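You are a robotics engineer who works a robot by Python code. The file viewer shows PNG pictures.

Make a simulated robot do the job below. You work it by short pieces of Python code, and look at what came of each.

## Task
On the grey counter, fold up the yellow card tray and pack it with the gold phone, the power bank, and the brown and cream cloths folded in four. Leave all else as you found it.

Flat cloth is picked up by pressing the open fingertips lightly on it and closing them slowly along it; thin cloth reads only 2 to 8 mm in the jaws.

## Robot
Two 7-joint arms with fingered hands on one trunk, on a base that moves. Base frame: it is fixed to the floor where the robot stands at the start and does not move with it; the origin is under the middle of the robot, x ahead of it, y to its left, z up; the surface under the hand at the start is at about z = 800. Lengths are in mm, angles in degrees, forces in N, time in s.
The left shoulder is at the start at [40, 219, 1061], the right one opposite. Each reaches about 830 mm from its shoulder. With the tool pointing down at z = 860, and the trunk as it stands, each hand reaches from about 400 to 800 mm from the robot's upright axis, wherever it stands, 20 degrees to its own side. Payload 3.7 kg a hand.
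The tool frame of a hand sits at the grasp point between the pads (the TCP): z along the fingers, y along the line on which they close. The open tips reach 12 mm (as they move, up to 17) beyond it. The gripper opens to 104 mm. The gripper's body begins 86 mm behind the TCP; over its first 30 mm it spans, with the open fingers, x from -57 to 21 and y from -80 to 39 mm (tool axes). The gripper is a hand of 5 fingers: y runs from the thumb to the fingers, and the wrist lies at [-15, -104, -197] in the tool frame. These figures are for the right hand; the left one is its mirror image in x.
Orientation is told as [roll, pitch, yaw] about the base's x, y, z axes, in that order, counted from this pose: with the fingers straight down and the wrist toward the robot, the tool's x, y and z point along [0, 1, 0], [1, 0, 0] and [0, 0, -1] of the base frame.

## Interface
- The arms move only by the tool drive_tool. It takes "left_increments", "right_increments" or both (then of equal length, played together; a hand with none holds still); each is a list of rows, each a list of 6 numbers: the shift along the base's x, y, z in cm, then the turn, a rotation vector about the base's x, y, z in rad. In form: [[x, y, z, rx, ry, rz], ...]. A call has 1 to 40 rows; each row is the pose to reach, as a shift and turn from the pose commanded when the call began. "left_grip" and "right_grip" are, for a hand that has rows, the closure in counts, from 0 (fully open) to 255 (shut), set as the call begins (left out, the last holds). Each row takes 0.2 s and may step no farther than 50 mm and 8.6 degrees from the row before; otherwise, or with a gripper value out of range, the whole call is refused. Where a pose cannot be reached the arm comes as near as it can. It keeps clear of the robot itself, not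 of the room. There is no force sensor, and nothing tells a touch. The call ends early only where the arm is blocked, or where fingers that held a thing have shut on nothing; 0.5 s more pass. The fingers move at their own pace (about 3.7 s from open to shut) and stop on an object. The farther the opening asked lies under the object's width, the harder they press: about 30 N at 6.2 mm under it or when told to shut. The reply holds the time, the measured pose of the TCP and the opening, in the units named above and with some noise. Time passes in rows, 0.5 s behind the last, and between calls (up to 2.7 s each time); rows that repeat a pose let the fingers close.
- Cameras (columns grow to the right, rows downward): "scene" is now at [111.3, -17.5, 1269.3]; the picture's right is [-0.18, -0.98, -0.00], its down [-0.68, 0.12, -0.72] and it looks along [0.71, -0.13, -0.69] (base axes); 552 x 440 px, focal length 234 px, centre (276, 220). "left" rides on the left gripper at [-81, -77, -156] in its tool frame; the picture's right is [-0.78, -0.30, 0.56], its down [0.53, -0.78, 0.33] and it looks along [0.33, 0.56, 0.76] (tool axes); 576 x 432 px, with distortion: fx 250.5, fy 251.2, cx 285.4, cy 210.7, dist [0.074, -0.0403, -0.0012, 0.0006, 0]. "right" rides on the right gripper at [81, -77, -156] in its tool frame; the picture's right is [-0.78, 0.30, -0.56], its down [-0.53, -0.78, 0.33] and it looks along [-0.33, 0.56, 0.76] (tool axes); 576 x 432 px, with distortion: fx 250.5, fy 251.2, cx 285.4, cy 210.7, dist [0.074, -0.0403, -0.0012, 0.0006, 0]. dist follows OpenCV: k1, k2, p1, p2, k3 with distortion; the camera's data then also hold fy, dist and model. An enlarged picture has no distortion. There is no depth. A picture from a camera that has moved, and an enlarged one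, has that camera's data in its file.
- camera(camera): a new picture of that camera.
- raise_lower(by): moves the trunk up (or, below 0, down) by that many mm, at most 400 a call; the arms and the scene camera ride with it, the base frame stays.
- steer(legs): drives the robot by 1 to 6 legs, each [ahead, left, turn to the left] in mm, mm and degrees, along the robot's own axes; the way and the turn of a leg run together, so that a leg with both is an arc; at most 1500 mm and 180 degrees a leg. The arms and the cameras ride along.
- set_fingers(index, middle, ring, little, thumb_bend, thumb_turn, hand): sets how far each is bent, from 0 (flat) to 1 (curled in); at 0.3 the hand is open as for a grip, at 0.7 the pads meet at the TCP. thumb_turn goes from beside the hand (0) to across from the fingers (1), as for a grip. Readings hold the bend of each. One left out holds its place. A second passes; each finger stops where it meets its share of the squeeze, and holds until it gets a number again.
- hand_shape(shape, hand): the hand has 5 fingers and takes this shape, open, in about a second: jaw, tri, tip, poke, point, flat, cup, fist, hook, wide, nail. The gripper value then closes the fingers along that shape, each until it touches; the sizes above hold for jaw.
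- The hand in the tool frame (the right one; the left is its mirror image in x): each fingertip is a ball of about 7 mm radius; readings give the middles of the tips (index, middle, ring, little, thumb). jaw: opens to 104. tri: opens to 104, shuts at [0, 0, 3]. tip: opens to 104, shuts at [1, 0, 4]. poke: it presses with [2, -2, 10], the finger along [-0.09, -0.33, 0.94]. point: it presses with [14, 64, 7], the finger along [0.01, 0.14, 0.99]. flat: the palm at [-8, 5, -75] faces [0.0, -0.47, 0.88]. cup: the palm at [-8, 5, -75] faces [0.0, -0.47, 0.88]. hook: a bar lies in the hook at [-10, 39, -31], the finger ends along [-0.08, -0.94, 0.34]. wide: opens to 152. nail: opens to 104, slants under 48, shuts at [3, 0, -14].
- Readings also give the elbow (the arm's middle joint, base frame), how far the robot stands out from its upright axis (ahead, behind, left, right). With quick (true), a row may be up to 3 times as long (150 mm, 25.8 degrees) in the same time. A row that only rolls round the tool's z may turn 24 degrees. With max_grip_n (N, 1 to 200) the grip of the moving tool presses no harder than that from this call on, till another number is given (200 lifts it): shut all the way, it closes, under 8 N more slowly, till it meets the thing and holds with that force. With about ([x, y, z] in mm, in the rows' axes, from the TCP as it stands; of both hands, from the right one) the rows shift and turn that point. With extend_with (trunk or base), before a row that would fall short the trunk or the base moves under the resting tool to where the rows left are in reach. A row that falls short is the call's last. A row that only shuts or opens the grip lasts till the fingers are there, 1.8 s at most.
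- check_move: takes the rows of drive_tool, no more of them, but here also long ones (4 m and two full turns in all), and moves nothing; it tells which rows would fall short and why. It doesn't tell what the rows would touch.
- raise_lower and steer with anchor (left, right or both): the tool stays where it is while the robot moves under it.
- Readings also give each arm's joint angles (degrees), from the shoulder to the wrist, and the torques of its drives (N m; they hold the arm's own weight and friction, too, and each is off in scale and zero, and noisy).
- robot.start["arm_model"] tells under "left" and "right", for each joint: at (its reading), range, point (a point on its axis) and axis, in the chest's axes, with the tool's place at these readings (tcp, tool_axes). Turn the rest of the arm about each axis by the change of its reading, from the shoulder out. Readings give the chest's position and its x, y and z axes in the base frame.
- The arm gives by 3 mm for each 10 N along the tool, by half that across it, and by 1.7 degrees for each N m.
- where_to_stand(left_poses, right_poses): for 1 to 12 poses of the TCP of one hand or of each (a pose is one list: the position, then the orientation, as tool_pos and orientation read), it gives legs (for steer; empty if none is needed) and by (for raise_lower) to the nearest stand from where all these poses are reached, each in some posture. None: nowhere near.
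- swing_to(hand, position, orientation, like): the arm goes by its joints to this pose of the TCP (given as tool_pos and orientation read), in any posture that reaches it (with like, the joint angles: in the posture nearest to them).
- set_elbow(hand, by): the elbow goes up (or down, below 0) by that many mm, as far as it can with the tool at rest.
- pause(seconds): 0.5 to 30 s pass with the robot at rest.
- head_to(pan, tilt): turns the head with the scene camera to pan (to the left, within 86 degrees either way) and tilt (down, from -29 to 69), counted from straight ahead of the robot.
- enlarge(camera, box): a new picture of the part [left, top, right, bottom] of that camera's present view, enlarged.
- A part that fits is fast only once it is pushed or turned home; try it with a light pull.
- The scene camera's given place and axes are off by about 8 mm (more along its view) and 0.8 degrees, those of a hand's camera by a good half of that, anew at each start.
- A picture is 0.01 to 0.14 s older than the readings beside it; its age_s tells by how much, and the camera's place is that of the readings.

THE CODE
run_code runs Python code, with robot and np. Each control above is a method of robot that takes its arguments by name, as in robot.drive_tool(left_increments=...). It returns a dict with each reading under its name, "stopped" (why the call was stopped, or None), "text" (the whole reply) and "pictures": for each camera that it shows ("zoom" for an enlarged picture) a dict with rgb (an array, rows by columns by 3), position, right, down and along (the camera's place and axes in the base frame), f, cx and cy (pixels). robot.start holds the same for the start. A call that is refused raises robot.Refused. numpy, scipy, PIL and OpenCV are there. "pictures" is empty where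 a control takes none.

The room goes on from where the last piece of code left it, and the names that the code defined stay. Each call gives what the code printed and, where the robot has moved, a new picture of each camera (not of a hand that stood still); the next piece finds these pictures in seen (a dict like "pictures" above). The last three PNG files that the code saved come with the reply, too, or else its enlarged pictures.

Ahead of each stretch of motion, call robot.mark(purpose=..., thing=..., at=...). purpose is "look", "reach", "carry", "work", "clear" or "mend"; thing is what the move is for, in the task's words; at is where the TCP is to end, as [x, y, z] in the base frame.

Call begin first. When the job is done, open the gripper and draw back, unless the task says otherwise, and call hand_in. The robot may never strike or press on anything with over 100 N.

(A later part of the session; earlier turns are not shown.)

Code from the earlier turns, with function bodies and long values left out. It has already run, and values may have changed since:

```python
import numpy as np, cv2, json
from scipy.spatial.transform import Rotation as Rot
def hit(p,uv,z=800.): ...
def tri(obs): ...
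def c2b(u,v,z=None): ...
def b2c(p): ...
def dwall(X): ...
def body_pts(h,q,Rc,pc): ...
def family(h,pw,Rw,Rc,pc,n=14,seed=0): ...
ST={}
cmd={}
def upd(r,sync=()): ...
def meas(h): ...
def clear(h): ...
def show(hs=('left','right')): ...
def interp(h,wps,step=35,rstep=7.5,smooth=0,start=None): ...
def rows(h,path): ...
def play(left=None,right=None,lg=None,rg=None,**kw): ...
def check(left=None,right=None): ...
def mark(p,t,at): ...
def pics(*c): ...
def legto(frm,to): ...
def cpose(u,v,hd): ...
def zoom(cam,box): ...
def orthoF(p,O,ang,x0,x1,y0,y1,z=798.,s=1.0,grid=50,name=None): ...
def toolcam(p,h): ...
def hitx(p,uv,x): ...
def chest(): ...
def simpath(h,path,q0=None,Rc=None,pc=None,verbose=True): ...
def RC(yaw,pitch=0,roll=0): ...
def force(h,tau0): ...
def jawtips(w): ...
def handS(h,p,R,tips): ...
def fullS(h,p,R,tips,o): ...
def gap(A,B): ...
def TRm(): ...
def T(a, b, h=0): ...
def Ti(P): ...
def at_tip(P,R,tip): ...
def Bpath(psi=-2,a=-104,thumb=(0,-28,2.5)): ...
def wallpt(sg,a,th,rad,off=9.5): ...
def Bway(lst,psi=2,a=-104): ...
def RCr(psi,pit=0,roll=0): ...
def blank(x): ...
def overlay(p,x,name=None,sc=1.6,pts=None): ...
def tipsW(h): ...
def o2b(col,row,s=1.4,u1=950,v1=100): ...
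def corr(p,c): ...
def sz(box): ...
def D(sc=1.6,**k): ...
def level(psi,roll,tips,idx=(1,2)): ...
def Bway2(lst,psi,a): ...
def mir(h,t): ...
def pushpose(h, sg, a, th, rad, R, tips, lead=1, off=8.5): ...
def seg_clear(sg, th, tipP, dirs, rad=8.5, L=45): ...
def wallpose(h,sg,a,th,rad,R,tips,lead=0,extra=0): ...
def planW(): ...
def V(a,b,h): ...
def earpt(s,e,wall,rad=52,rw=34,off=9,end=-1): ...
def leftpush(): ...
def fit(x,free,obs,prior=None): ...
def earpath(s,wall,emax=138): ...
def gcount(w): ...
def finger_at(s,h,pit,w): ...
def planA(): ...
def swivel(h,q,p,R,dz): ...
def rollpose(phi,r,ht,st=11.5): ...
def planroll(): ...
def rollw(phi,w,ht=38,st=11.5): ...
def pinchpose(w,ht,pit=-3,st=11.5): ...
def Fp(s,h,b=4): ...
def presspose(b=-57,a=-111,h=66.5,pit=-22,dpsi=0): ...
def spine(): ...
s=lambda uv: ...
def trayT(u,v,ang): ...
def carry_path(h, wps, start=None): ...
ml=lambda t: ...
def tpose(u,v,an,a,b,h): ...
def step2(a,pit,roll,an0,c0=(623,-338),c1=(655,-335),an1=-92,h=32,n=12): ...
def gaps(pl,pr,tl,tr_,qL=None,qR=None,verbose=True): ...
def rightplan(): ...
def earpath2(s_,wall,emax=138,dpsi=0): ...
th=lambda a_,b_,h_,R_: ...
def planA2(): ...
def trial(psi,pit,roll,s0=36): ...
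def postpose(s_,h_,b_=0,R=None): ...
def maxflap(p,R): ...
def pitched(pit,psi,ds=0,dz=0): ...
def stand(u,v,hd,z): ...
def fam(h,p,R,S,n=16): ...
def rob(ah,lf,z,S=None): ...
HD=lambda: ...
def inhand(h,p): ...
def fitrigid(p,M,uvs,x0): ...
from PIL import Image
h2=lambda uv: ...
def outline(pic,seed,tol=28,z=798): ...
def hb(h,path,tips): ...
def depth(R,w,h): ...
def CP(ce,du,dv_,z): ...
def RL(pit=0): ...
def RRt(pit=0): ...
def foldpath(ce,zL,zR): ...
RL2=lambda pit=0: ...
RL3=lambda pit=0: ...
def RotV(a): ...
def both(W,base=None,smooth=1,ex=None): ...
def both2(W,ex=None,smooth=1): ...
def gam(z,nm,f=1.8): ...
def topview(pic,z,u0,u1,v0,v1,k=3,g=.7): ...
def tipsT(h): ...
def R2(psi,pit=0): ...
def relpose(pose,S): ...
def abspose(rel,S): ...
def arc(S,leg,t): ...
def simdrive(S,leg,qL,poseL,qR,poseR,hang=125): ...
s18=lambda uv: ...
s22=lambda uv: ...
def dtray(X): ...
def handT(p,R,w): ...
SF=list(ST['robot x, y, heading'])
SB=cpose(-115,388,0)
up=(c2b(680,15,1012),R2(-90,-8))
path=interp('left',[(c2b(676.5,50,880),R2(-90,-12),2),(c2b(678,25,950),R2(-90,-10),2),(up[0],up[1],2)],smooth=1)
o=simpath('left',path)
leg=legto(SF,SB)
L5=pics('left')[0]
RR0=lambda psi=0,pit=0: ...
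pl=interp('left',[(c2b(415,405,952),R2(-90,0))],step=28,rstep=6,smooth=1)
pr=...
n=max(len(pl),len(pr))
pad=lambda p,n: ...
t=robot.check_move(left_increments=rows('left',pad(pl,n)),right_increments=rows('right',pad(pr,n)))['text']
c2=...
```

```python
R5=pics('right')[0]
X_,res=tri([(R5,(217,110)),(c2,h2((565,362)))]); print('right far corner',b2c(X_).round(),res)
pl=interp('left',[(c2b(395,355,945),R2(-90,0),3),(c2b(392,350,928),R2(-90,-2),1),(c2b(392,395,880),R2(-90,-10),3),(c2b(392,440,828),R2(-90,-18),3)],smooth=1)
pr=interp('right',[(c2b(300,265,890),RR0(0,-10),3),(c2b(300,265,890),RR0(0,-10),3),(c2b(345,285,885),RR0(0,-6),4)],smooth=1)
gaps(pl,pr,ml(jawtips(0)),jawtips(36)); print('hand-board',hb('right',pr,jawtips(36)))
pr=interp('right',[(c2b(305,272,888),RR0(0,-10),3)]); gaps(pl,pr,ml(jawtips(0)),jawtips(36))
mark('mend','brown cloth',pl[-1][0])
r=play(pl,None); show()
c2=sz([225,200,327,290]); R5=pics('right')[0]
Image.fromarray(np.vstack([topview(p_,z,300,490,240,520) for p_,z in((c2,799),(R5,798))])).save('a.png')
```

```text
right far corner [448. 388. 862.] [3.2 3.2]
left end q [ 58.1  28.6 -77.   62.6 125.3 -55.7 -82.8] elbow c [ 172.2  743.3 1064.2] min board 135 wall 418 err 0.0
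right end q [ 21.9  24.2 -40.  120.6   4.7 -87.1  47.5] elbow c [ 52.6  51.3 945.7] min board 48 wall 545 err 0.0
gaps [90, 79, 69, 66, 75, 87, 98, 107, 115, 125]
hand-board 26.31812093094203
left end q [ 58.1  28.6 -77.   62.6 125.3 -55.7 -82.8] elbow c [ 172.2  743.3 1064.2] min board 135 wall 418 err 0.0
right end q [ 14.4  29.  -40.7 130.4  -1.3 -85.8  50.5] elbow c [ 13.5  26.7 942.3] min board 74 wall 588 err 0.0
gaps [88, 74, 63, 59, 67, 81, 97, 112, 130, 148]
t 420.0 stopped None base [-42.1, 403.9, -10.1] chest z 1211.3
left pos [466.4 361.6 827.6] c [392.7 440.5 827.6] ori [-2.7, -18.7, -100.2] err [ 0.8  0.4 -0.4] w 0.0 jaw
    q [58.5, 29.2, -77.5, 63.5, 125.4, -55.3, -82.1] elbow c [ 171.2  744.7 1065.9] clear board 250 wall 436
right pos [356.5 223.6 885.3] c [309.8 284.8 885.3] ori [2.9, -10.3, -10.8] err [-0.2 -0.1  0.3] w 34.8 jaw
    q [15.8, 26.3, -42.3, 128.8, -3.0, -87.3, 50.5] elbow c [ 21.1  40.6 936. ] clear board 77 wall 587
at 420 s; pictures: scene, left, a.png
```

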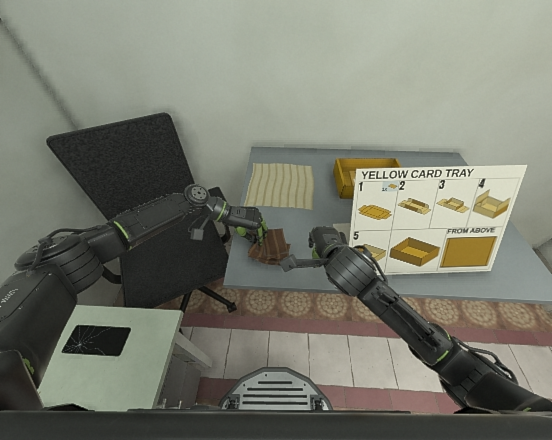

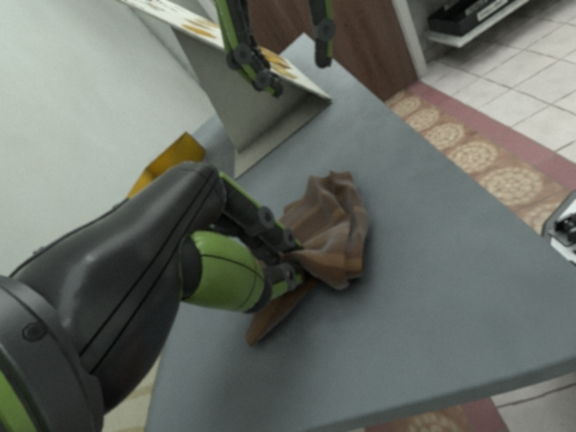

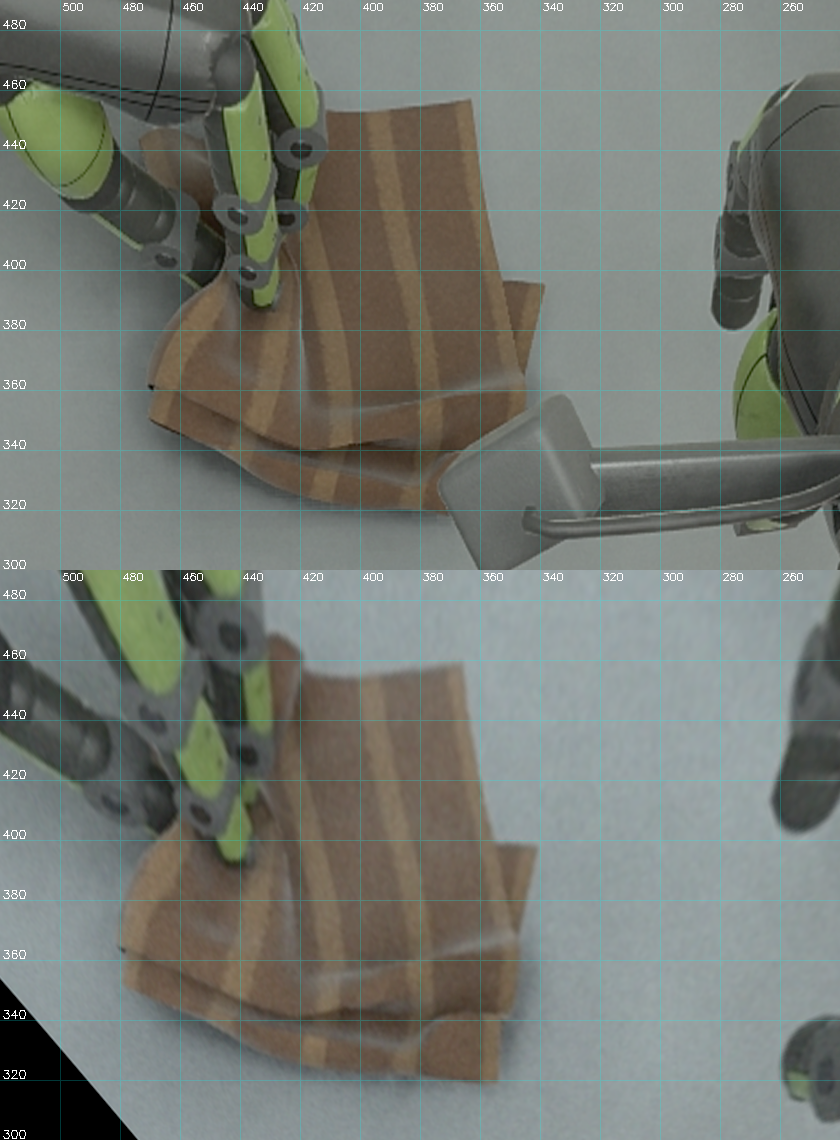

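```python
def RRx(psi,pit=-1,roll=2): return RCr(psi,pit,roll)
for psi in(10,18,25):
    e=np.array([np.cos(np.radians(psi)),np.sin(np.radians(psi))]); f=np.array([451.5,377.]); tc_=f-e*21.5
    p=c2b(tc_[0],tc_[1],807); R=RRx(psi)
    pr=interp('right',[(p+c2b(-25,-22,45),RRx(psi,-3),4),(p+[0,0,14],R,2),(p,R,2)],smooth=1)
    print(psi,[b2c(x).round().tolist() for x in jawtips(28)@R.T+p]); gaps([cmd['left']],pr,ml(jawtips(0)),jawtips(28))
```

```text
10 [[450.0, 383.0, 804.0], [453.0, 366.0, 803.0], [457.0, 350.0, 806.0], [460.0, 335.0, 820.0], [409.0, 370.0, 804.0]]
left end q [ 58.3  28.7 -77.3  62.7 125.6 -55.6 -82.8] elbow c [ 172.3  743.5 1064.3] min board 250 wall 434 err 0.0
right end q [ 34.4   9.2 -46.6  83.8   9.9 -69.6  37.9] elbow c [117.3 133.  959.6] min board 64 wall 448 err 0.0
gaps [111, 89, 70, 57, 47, 37, 35, 35]
18 [[449.0, 383.0, 804.0], [454.0, 367.0, 803.0], [460.0, 351.0, 806.0], [466.0, 336.0, 820.0], [410.0, 364.0, 804.0]]
left end q [ 58.3  28.7 -77.3  62.7 125.6 -55.6 -82.8] elbow c [ 172.3  743.5 1064.3] min board 250 wall 434 err 0.0
right end q [ 35.7  12.  -47.5  83.6  17.4 -65.8  29.8] elbow c [121.8 118.1 965.7] min board 60 wall 444 err 0.0
gaps [111, 89, 70, 56, 49, 41, 38, 39]
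25 [[449.0, 382.0, 804.0], [456.0, 367.0, 803.0], [464.0, 352.0, 806.0], [470.0, 338.0, 820.0], [412.0, 359.0, 804.0]]
left end q [ 58.3  28.7 -77.3  62.7 125.6 -55.6 -82.8] elbow c [ 172.3  743.5 1064.3] min board 250 wall 434 err 0.0
right end q [ 37.3  14.1 -48.5  82.6  24.5 -62.5  22.1] elbow c [126.9 106.7 972.5] min board 57 wall 440 err 0.0
gaps [111, 89, 70, 56, 48, 41, 41, 41]
at 420 s; pictures: none, as the robot has not moved
```

```python
def press_err(h): return meas(h)[0][2]-cmd[h][0][2]
psi=10; e=np.array([np.cos(np.radians(psi)),np.sin(np.radians(psi))]); tc_=np.array([451.5,377.5])-e*21.5
pRr=c2b(tc_[0],tc_[1],806.6); RPr=RRx(psi)
pr=interp('right',[(pRr+c2b(-25,-22,45),RRx(psi,-3),4),(pRr+[0,0,12],RPr,2),(pRr,RPr,2)],smooth=1)
mark('mend','brown cloth',pRr)
r=play(None,pr,rg=gcount(28)); print('press',press_err('right'),[b2c(x).round(1).tolist() for x in tipsW('right')])
if 1.3<press_err('right')<4:
    r=play(None,[(pRr,RRx(psi,-1.5))]*6,rg=255,max_grip_n=15)
show(('right',)); print(ST['right_fingertips'])
zr=zoom('right',[130,130,350,330]); gam(zr,'r.png'); c2=sz([235,205,315,275]); gam(c2,'a.png',2)
```

```text
press 2.7999999999999545 [[449.9, 384.9, 806.6], [453.7, 367.6, 805.8], [456.1, 351.7, 808.8], [462.4, 335.5, 820.3], [408.3, 370.9, 806.2]]
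t 423.6 stopped None base [-42.1, 404.0, -10.1] chest z 1212.1
right pos [492.3 290.7 809.9] c [431.1 375.5 809.9] ori [1.8, -1.5, -0.5] err [1.1 1.6 3.3] w 0.0 jaw
    q [34.2, 9.1, -46.7, 84.6, 9.0, -70.0, 38.2] elbow c [115.6 133.3 959.9] clear board 93 wall 449
[[5.8, 4.1, 3.9], [-11.0, 0.5, 4.6], [-26.3, 0.9, 0.6], [-42.1, 2.2, -12.7], [-0.2, -7.7, 3.4]]
at 424 s; pictures: scene, right, r.png, a.png
```

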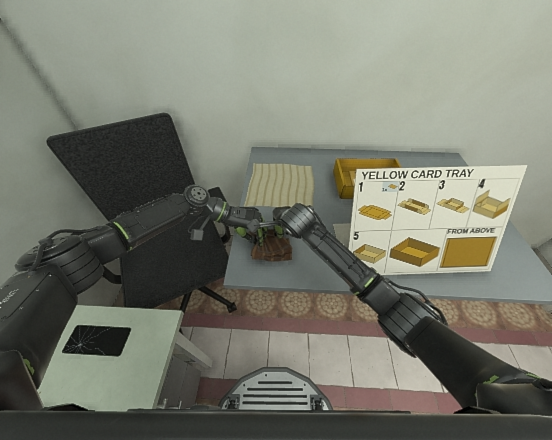

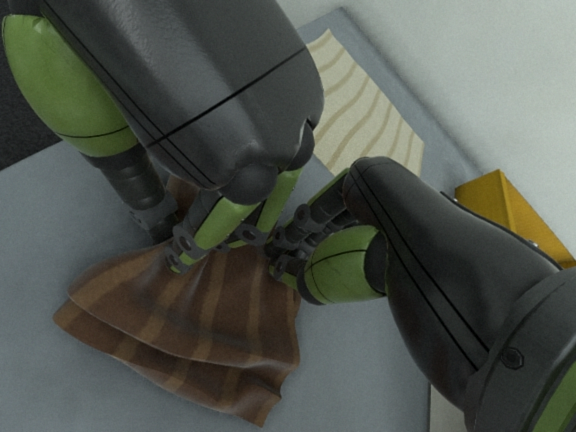

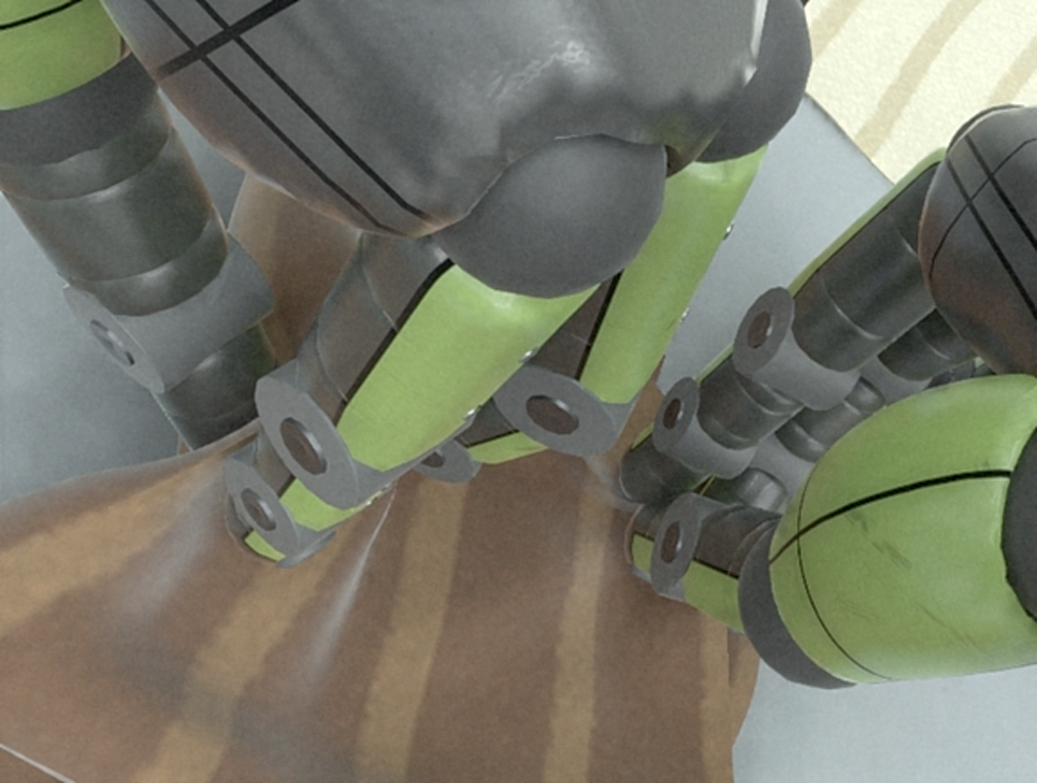

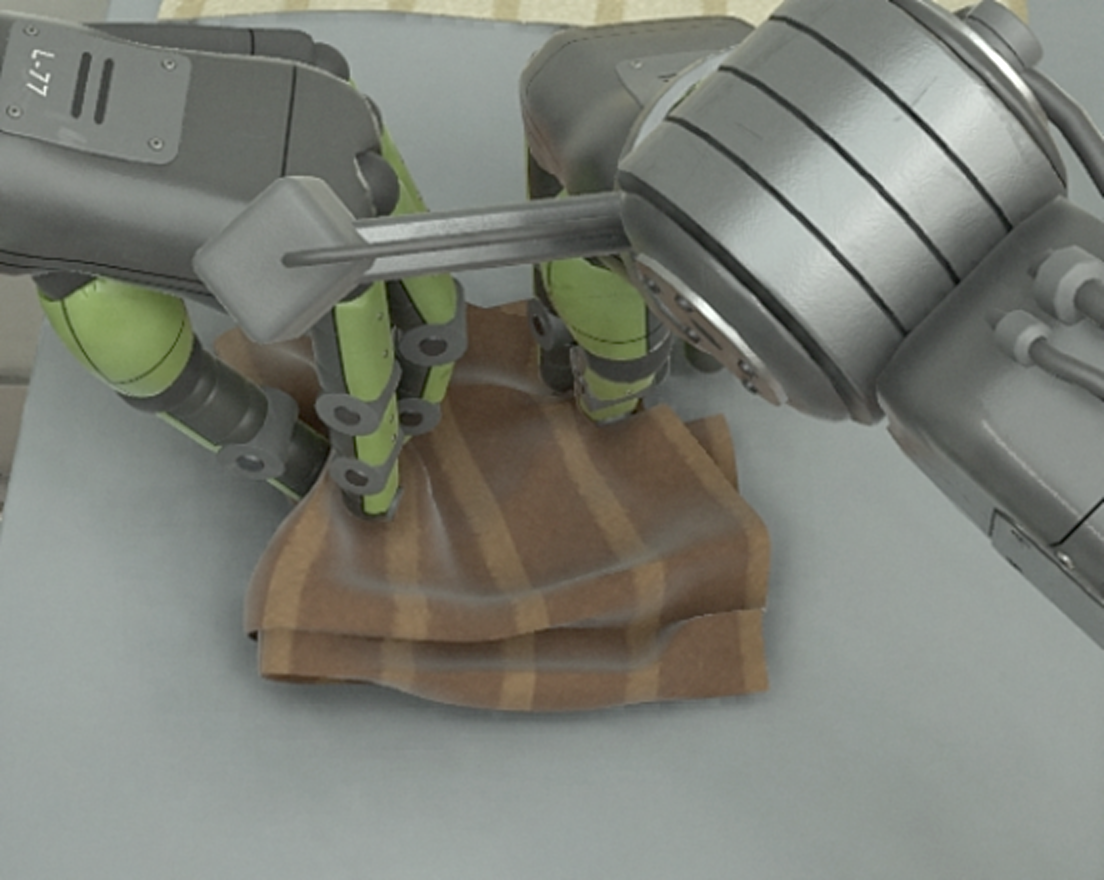

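```python
pl=interp('left',[(c2b(393,452,865),R2(-90,-16),2),(c2b(396,484,945),R2(-90,-12),4)],smooth=1)
pr=interp('right',[(c2b(430,376,850),RRx(10),2),(c2b(425,398,938),RRx(10),4)],smooth=1)
gaps(pl,pr,ml(jawtips(0)),jawtips(0))
mark('mend','brown cloth',pl[-1][0])
r=play(pl,pr); show()
c2=sz([215,185,305,275]); gam(c2,'a.png',2)
```

```text
left end q [ 72.4  38.4 -79.5  76.5 122.6 -61.6 -65.9] elbow c [ 175.   790.6 1136.4] min board 253 wall 430 err 0.0
right end q [ 44.4   5.3 -43.6  94.3  14.1 -90.3  37.9] elbow c [159.8 155.1 996.4] min board 96 wall 448 err 0.0
gaps [38, 41, 42, 43, 44, 45]
t 425.6 stopped None base [-42.1, 404.0, -10.1] chest z 1213.0
left pos [478.2 404.  944.9] c [396.6 484.4 944.9] ori [-2.3, -13.3, -100.3] err [ 0.6  0.3 -0.1] w 0.0 jaw
    q [71.9, 39.0, -78.9, 77.6, 122.3, -61.2, -65.8] elbow c [ 171.6  791.4 1136.9] clear board 280 wall 433
right pos [491.  315.4 937.8] c [425.3 399.6 937.8] ori [1.8, -0.9, -0.6] err [ 0.6  1.5 -0.2] w 0.0 jaw
    q [45.5, 6.1, -45.5, 94.6, 15.2, -90.5, 39.7] elbow c [ 163.7  149.2 1001.1] clear board 132 wall 454
at 426 s; pictures: scene, right, left, a.png
```

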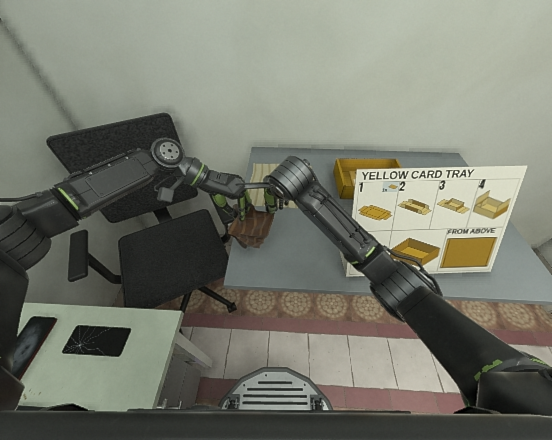

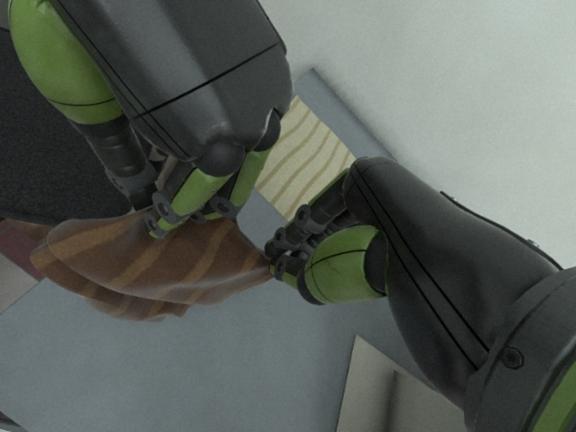

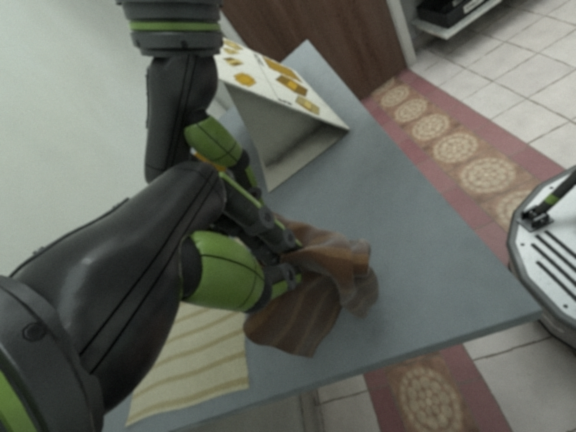

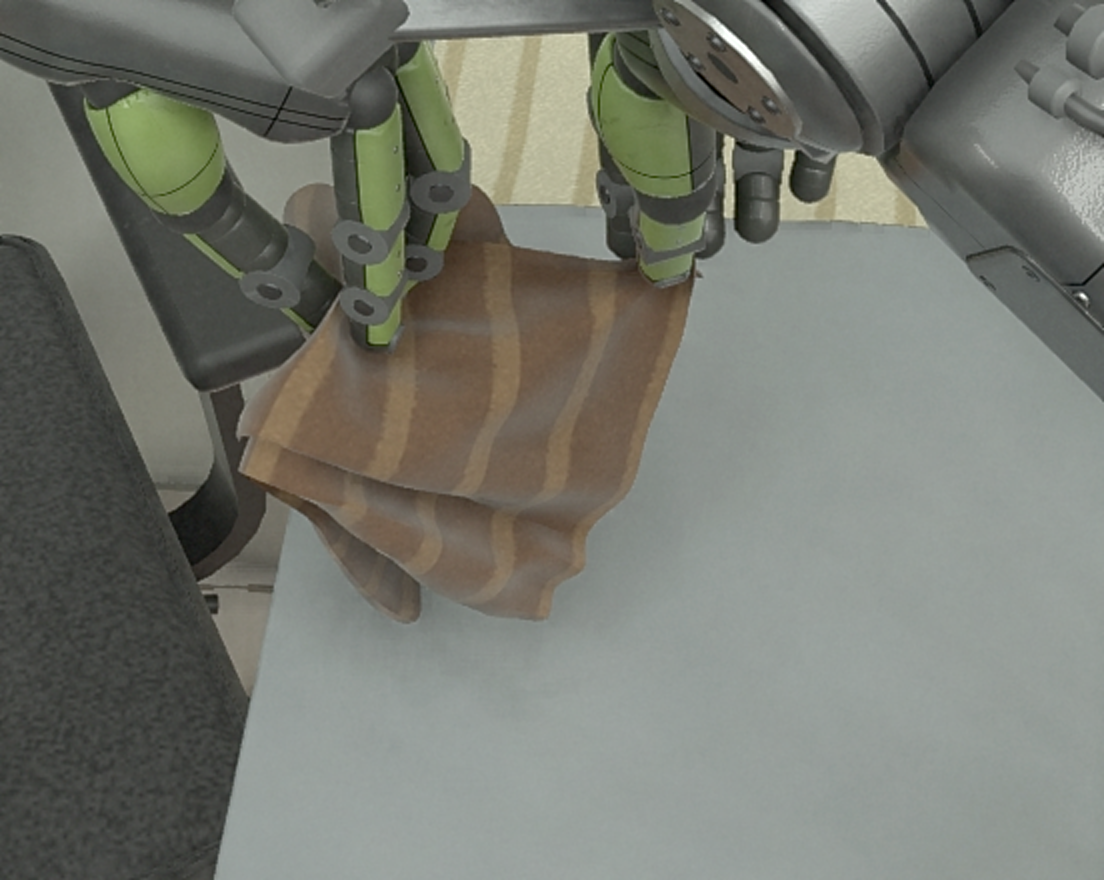

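```python
pl=interp('left',[(c2b(396,478,930),R2(-90,-10),1),(c2b(396,430,897),R2(-90,-5),3),(c2b(396,386,858),R2(-90,0),3),(c2b(396,364,824),R2(-90,2),2)],smooth=1)
pr=interp('right',[(c2b(425,392,923),RRx(10),1),(c2b(425,343,890),RRx(10),3),(c2b(425,298,853),RRx(10),3),(c2b(425,276,824),RRx(10),2)],smooth=1)
gaps(pl,pr,ml(jawtips(0)),jawtips(0)); print(hb('right',pr,jawtips(0)))
mark('mend','brown cloth',pl[-1][0])
r=play(pl,pr); show()
c2=sz([225,195,327,285]); gam(c2,'a.png',2)
```

```text
left end q [ 69.8  13.5 -91.9  60.4 107.2 -51.8 -54.9] elbow c [ 220.3  664.5 1103.8] min board 146 wall 430 err 0.0
right end q [ 31.2  23.4 -41.1  94.4  19.7 -69.3  32.6] elbow c [ 95.5  56.7 968.4] min board 5 wall 453 err 0.0
gaps [42, 40, 38, 36, 34, 32, 31, 30, 29]
11.85083161095492
t 428.2 stopped None base [-42.1, 403.9, -10.1] chest z 1212.0
left pos [455.3 283.5 824.3] c [396.  361.7 824.3] ori [-2.7, 0.8, -100.7] err [-0.4 -2.2  0.3] w 0.0 jaw
    q [69.4, 13.9, -90.6, 61.0, 106.4, -52.6, -54.8] elbow c [ 217.7  663.8 1102.1] clear board 145 wall 430
right pos [467.7 194.1 823.5] c [424.5 276.1 823.5] ori [2.0, -0.8, -0.5] err [-0.5  0.2 -0.5] w 0.0 jaw
    q [31.0, 22.8, -40.6, 95.0, 19.2, -70.4, 32.3] elbow c [ 94.1  58.  965.1] clear board 6 wall 454
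at 428 s; pictures: scene, right, left, a.png
```

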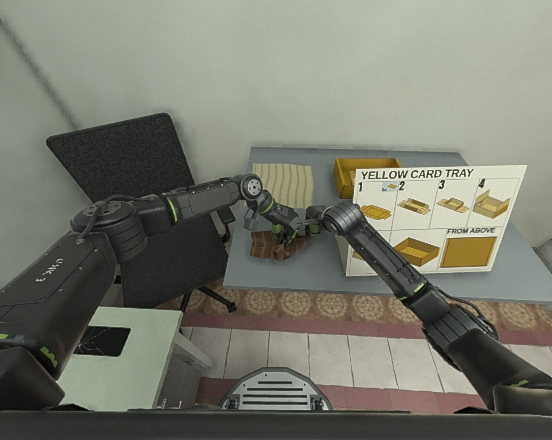

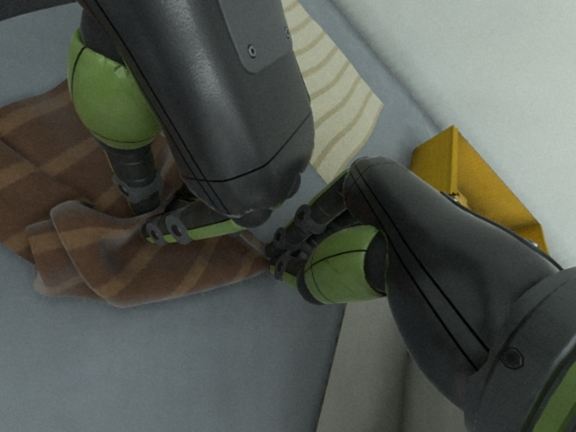

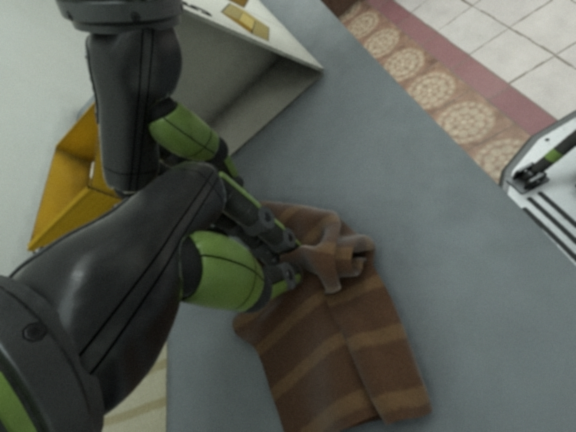

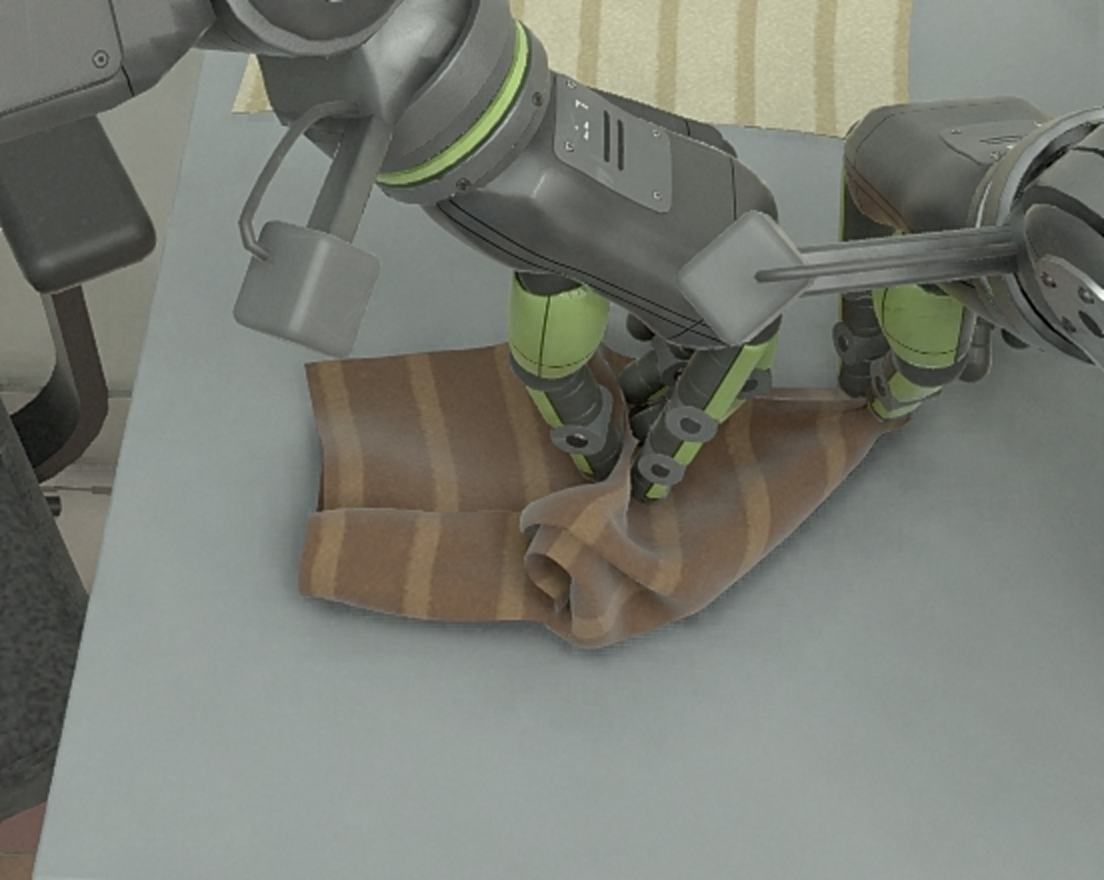

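```python
L5=pics('left')[0]; R5=pics('right')[0]
print([b2c(hit(c2,h2(uv),799)[0]).round().tolist() for uv in [(306,364),(420,352),(320,440),(320,510),(303,595)]])
Image.fromarray(np.vstack([topview(p_,z,320,480,240,520) for p_,z in((c2,799),(L5,802))])).save('a.png')
zc=sz([240,222,275,250]); gam(zc,'l.png')
```

```text
[[441.0, 467.0, 799.0], [446.0, 429.0, 799.0], [410.0, 460.0, 799.0], [383.0, 458.0, 799.0], [352.0, 461.0, 799.0]]
at 428 s; pictures: a.png, l.png
```

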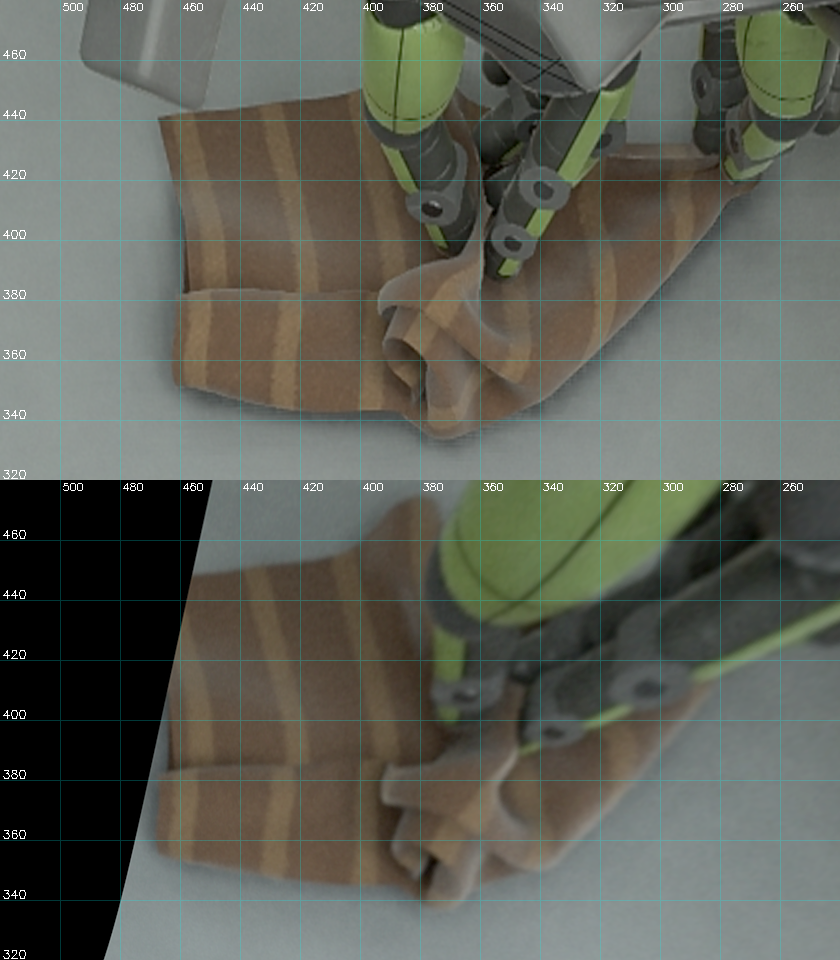

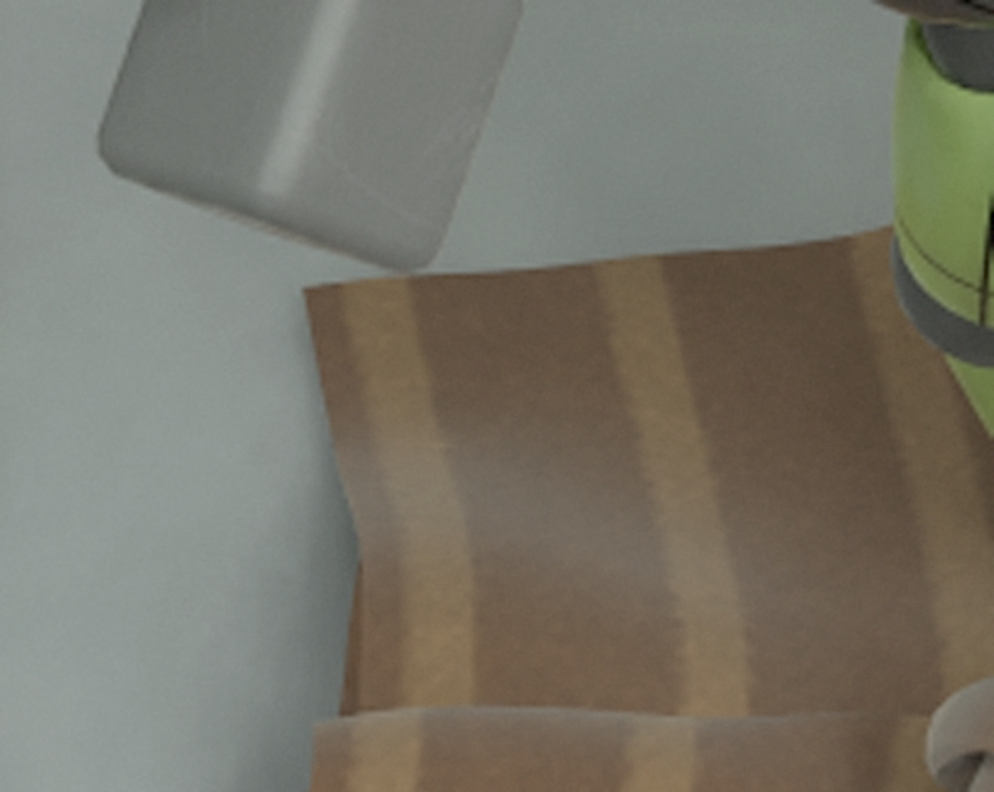

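```python
RLx=lambda psi,pit=-1.5,roll=-4: RCr(psi,pit,roll)
pLc=c2b(421,447,810.2); RPl=RLx(-12); p0=cmd['left'][0]
pl=[(p0,cmd['left'][1])]*2+interp('left',[(p0+[0,0,8],None,2),(p0+c2b(0,6,48),R2(-84),2),(c2b(415,440,868),RLx(-30),7),(pLc+[0,0,26],RPl,3)],smooth=1)
pr=[cmd['right']]*6+interp('right',[(c2b(422,283,838),RRx(20),6)])
gaps(pl,pr,ml(jawtips(26)),jawtips(0)); print(hb('right',pr,jawtips(0)))
n=len(pl); t=robot.check_move(left_increments=rows('left',pad(pl,n)),right_increments=rows('right',pad(pr,n)))['text']; print(t[:60])
gaps([(pLc,RPl)],[pr[-1]],ml(jawtips(26)),jawtips(0),verbose=False)
```

```text
left end q [ 69.7  30.1 -96.5  93.7  34.3 -53.8  72.9] elbow c [ 192.7  749.2 1111.4] min board 146 wall 430 err 0.0
right end q [ 33.3  25.1 -41.4  95.2  28.2 -68.   22.7] elbow c [102.9  46.2 976. ] min board 3 wall 452 err 0.0
gaps [29, 29, 28, 28, 34, 40, 47, 55, 58, 55, 52, 48, 43, 35, 25, 13, 3]
9.90554078271883
every row is in reach
left fingertips at the last pose, as n
gaps [8]
at 428 s; pictures: scene
```

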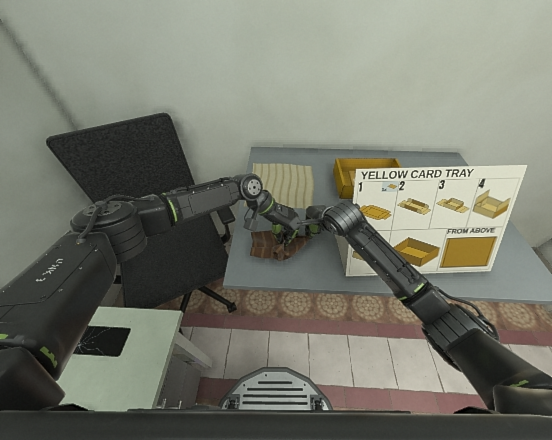

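```python
pLc=c2b(421.5,446.5,810.2); RPl=RLx(-17)
pl=[(p0,cmd['left'][1])]*2+interp('left',[(p0+[0,0,8],None,2),(p0+c2b(0,6,48),R2(-84),2),(c2b(415,440,868),RLx(-32),7),(pLc+[0,0,24],RPl,2)],smooth=1)
pr=[cmd['right']]*6+interp('right',[(c2b(422,288,836),RRx(16),6)])
gaps(pl,pr,ml(jawtips(26)),jawtips(0)); print(hb('right',pr,jawtips(0)))
mark('mend','brown cloth',pl[-1][0])
r=play(pl,pr,lg=gcount(25)); show()
c2=sz([225,195,327,285]); L5=pics('left')[0]
ft=(pLc+tipsT('left')@RPl.T); ft[:,2]=801; print([b2c(x).round().tolist() for x in ft])
overlay(L5,None,'l.png',sc=2,pts=ft)
Image.fromarray(np.vstack([topview(p_,z,320,480,240,520) for p_,z in((c2,799),(L5,801))])).save('a.png')
```

```text
left end q [ 70.5  30.7 -97.7  92.8  37.  -49.2  67.4] elbow c [ 192.5  752.3 1115.4] min board 146 wall 430 err 0.1
right end q [ 32.7  23.4 -41.4  95.4  23.8 -69.8  27.3] elbow c [102.   55.2 971. ] min board 5 wall 453 err 0.0
gaps [29, 29, 28, 28, 34, 41, 47, 56, 53, 48, 42, 36, 28, 13, -1]
11.85083161095492
t 432.3 stopped None base [-42.1, 403.9, -10.1] chest z 1211.6
left pos [496.6 362.1 834. ] c [422.3 446.5 834. ] ori [-4.1, -1.3, -27.3] err [ 0.8 -0.1 -0.2] w 25.0 jaw
    q [71.2, 30.6, -98.3, 92.9, 37.4, -49.2, 67.8] elbow c [ 192.   752.6 1117.9] clear board 186 wall 454
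right pos [467.8 207.  835.5] c [422.2 288.8 835.5] ori [2.2, -0.9, 5.5] err [ 0.4  0.7 -0.5] w 0.0 jaw
    q [32.6, 23.4, -41.2, 95.7, 24.0, -69.9, 27.3] elbow c [ 99.5  55.1 971. ] clear board 13 wall 455
[[439.0, 435.0, 801.0], [444.0, 451.0, 801.0], [449.0, 467.0, 801.0], [455.0, 481.0, 801.0], [403.0, 453.0, 801.0]]
at 432 s; pictures: scene, right, left, l.png, a.png
```

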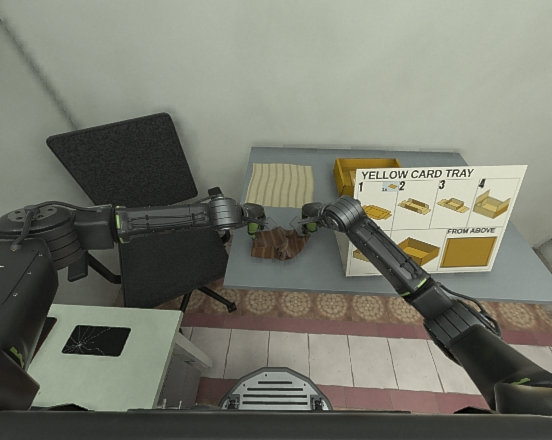

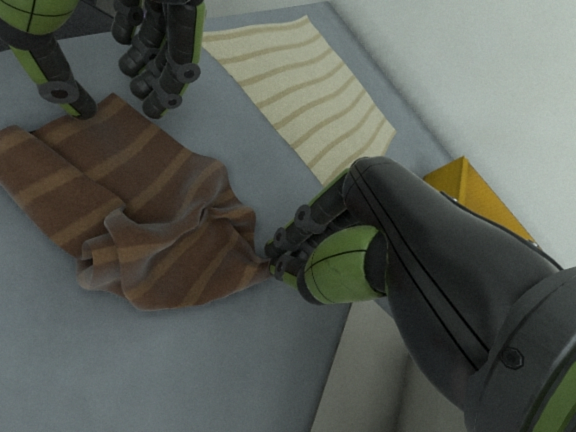

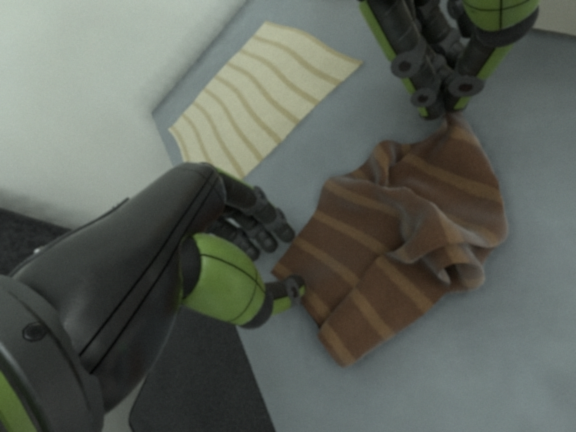

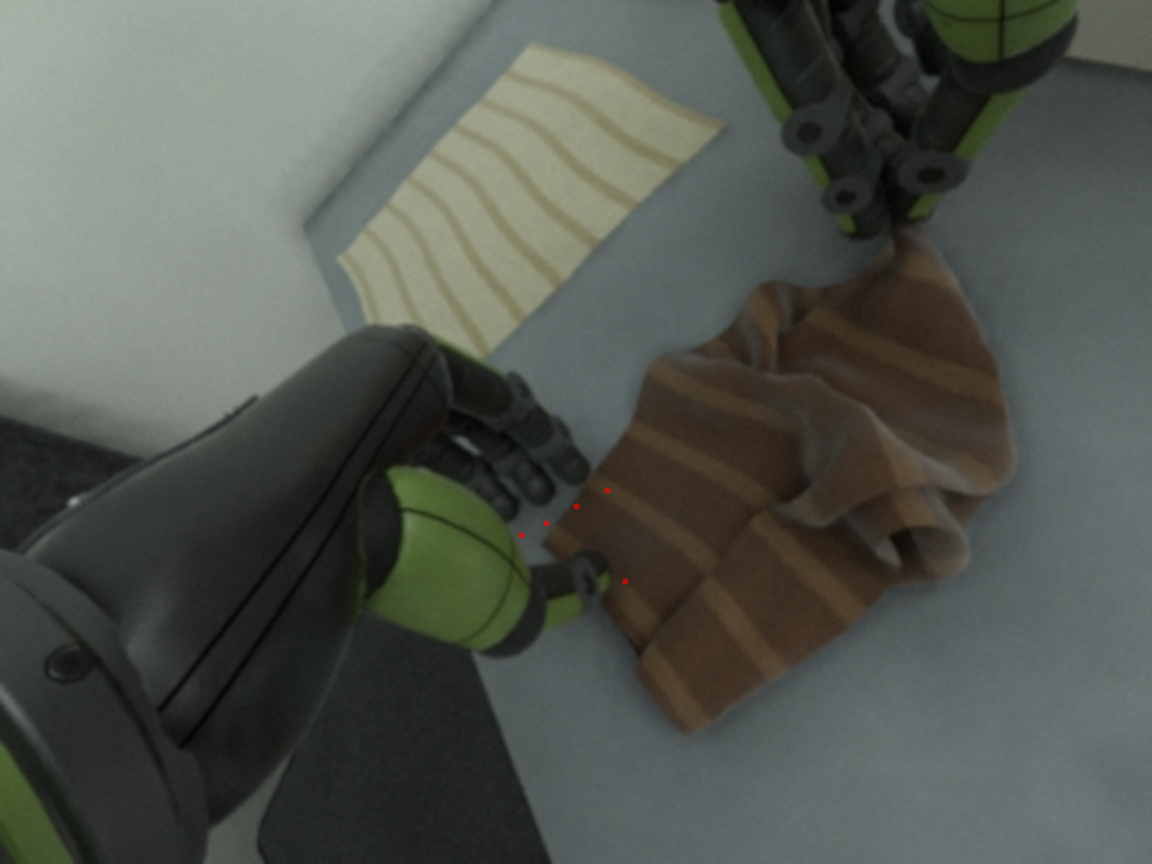

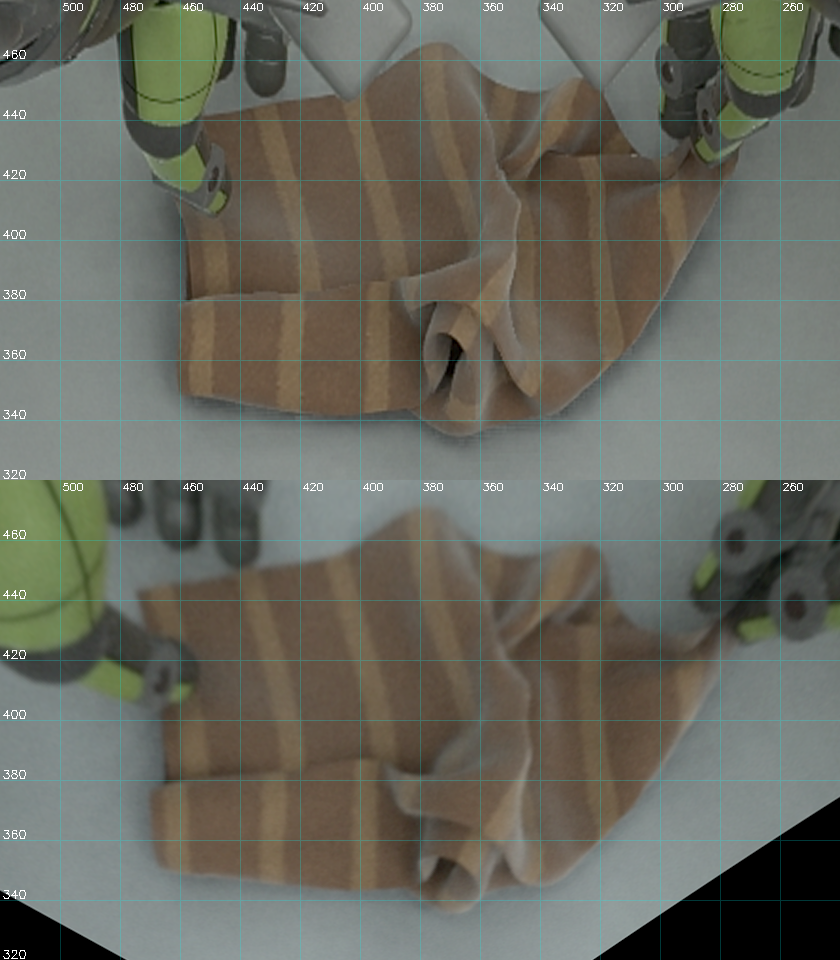

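```python
pLc=c2b(419,451,810.0)
mark('mend','brown cloth',pLc)
r=play(interp('left',[(pLc+[0,0,9],RPl,1),(pLc,RPl,2)]),None); print('press',press_err('left'),[b2c(x).round(1).tolist() for x in tipsW('left')])
if 1.3<press_err('left')<4.5:
    r=play([(pLc,RLx(-17,-2))]*6,None,lg=255,max_grip_n=15)
show(('left',)); print(ST['left_fingertips'])
zl=zoom('left',[230,170,450,370]); gam(zl,'l.png'); c2=sz([225,195,327,285]); gam(c2,'a.png',2)
```

```text
press 2.8999999999999773 [[436.8, 439.3, 809.7], [442.4, 455.0, 808.6], [447.1, 471.3, 809.7], [452.9, 484.9, 823.0], [401.5, 458.0, 809.1]]
t 435.0 stopped None base [-42.1, 403.9, -10.1] chest z 1211.6
left pos [494.3 365.9 813.6] c [419.3 449.9 813.6] ori [-4.0, -1.9, -27.5] err [ 0.1 -1.2  3.6] w 0.0 jaw
    q [68.3, 30.6, -98.3, 91.4, 33.8, -47.1, 68.6] elbow c [ 187.   752.7 1105.2] clear board 188 wall 458
[[-8.5, -0.8, 3.3], [10.6, 3.4, 3.7], [26.3, -0.3, -0.4], [42.9, 2.1, -13.0], [0.1, -4.3, 3.2]]
at 435 s; pictures: scene, left, l.png, a.png
```

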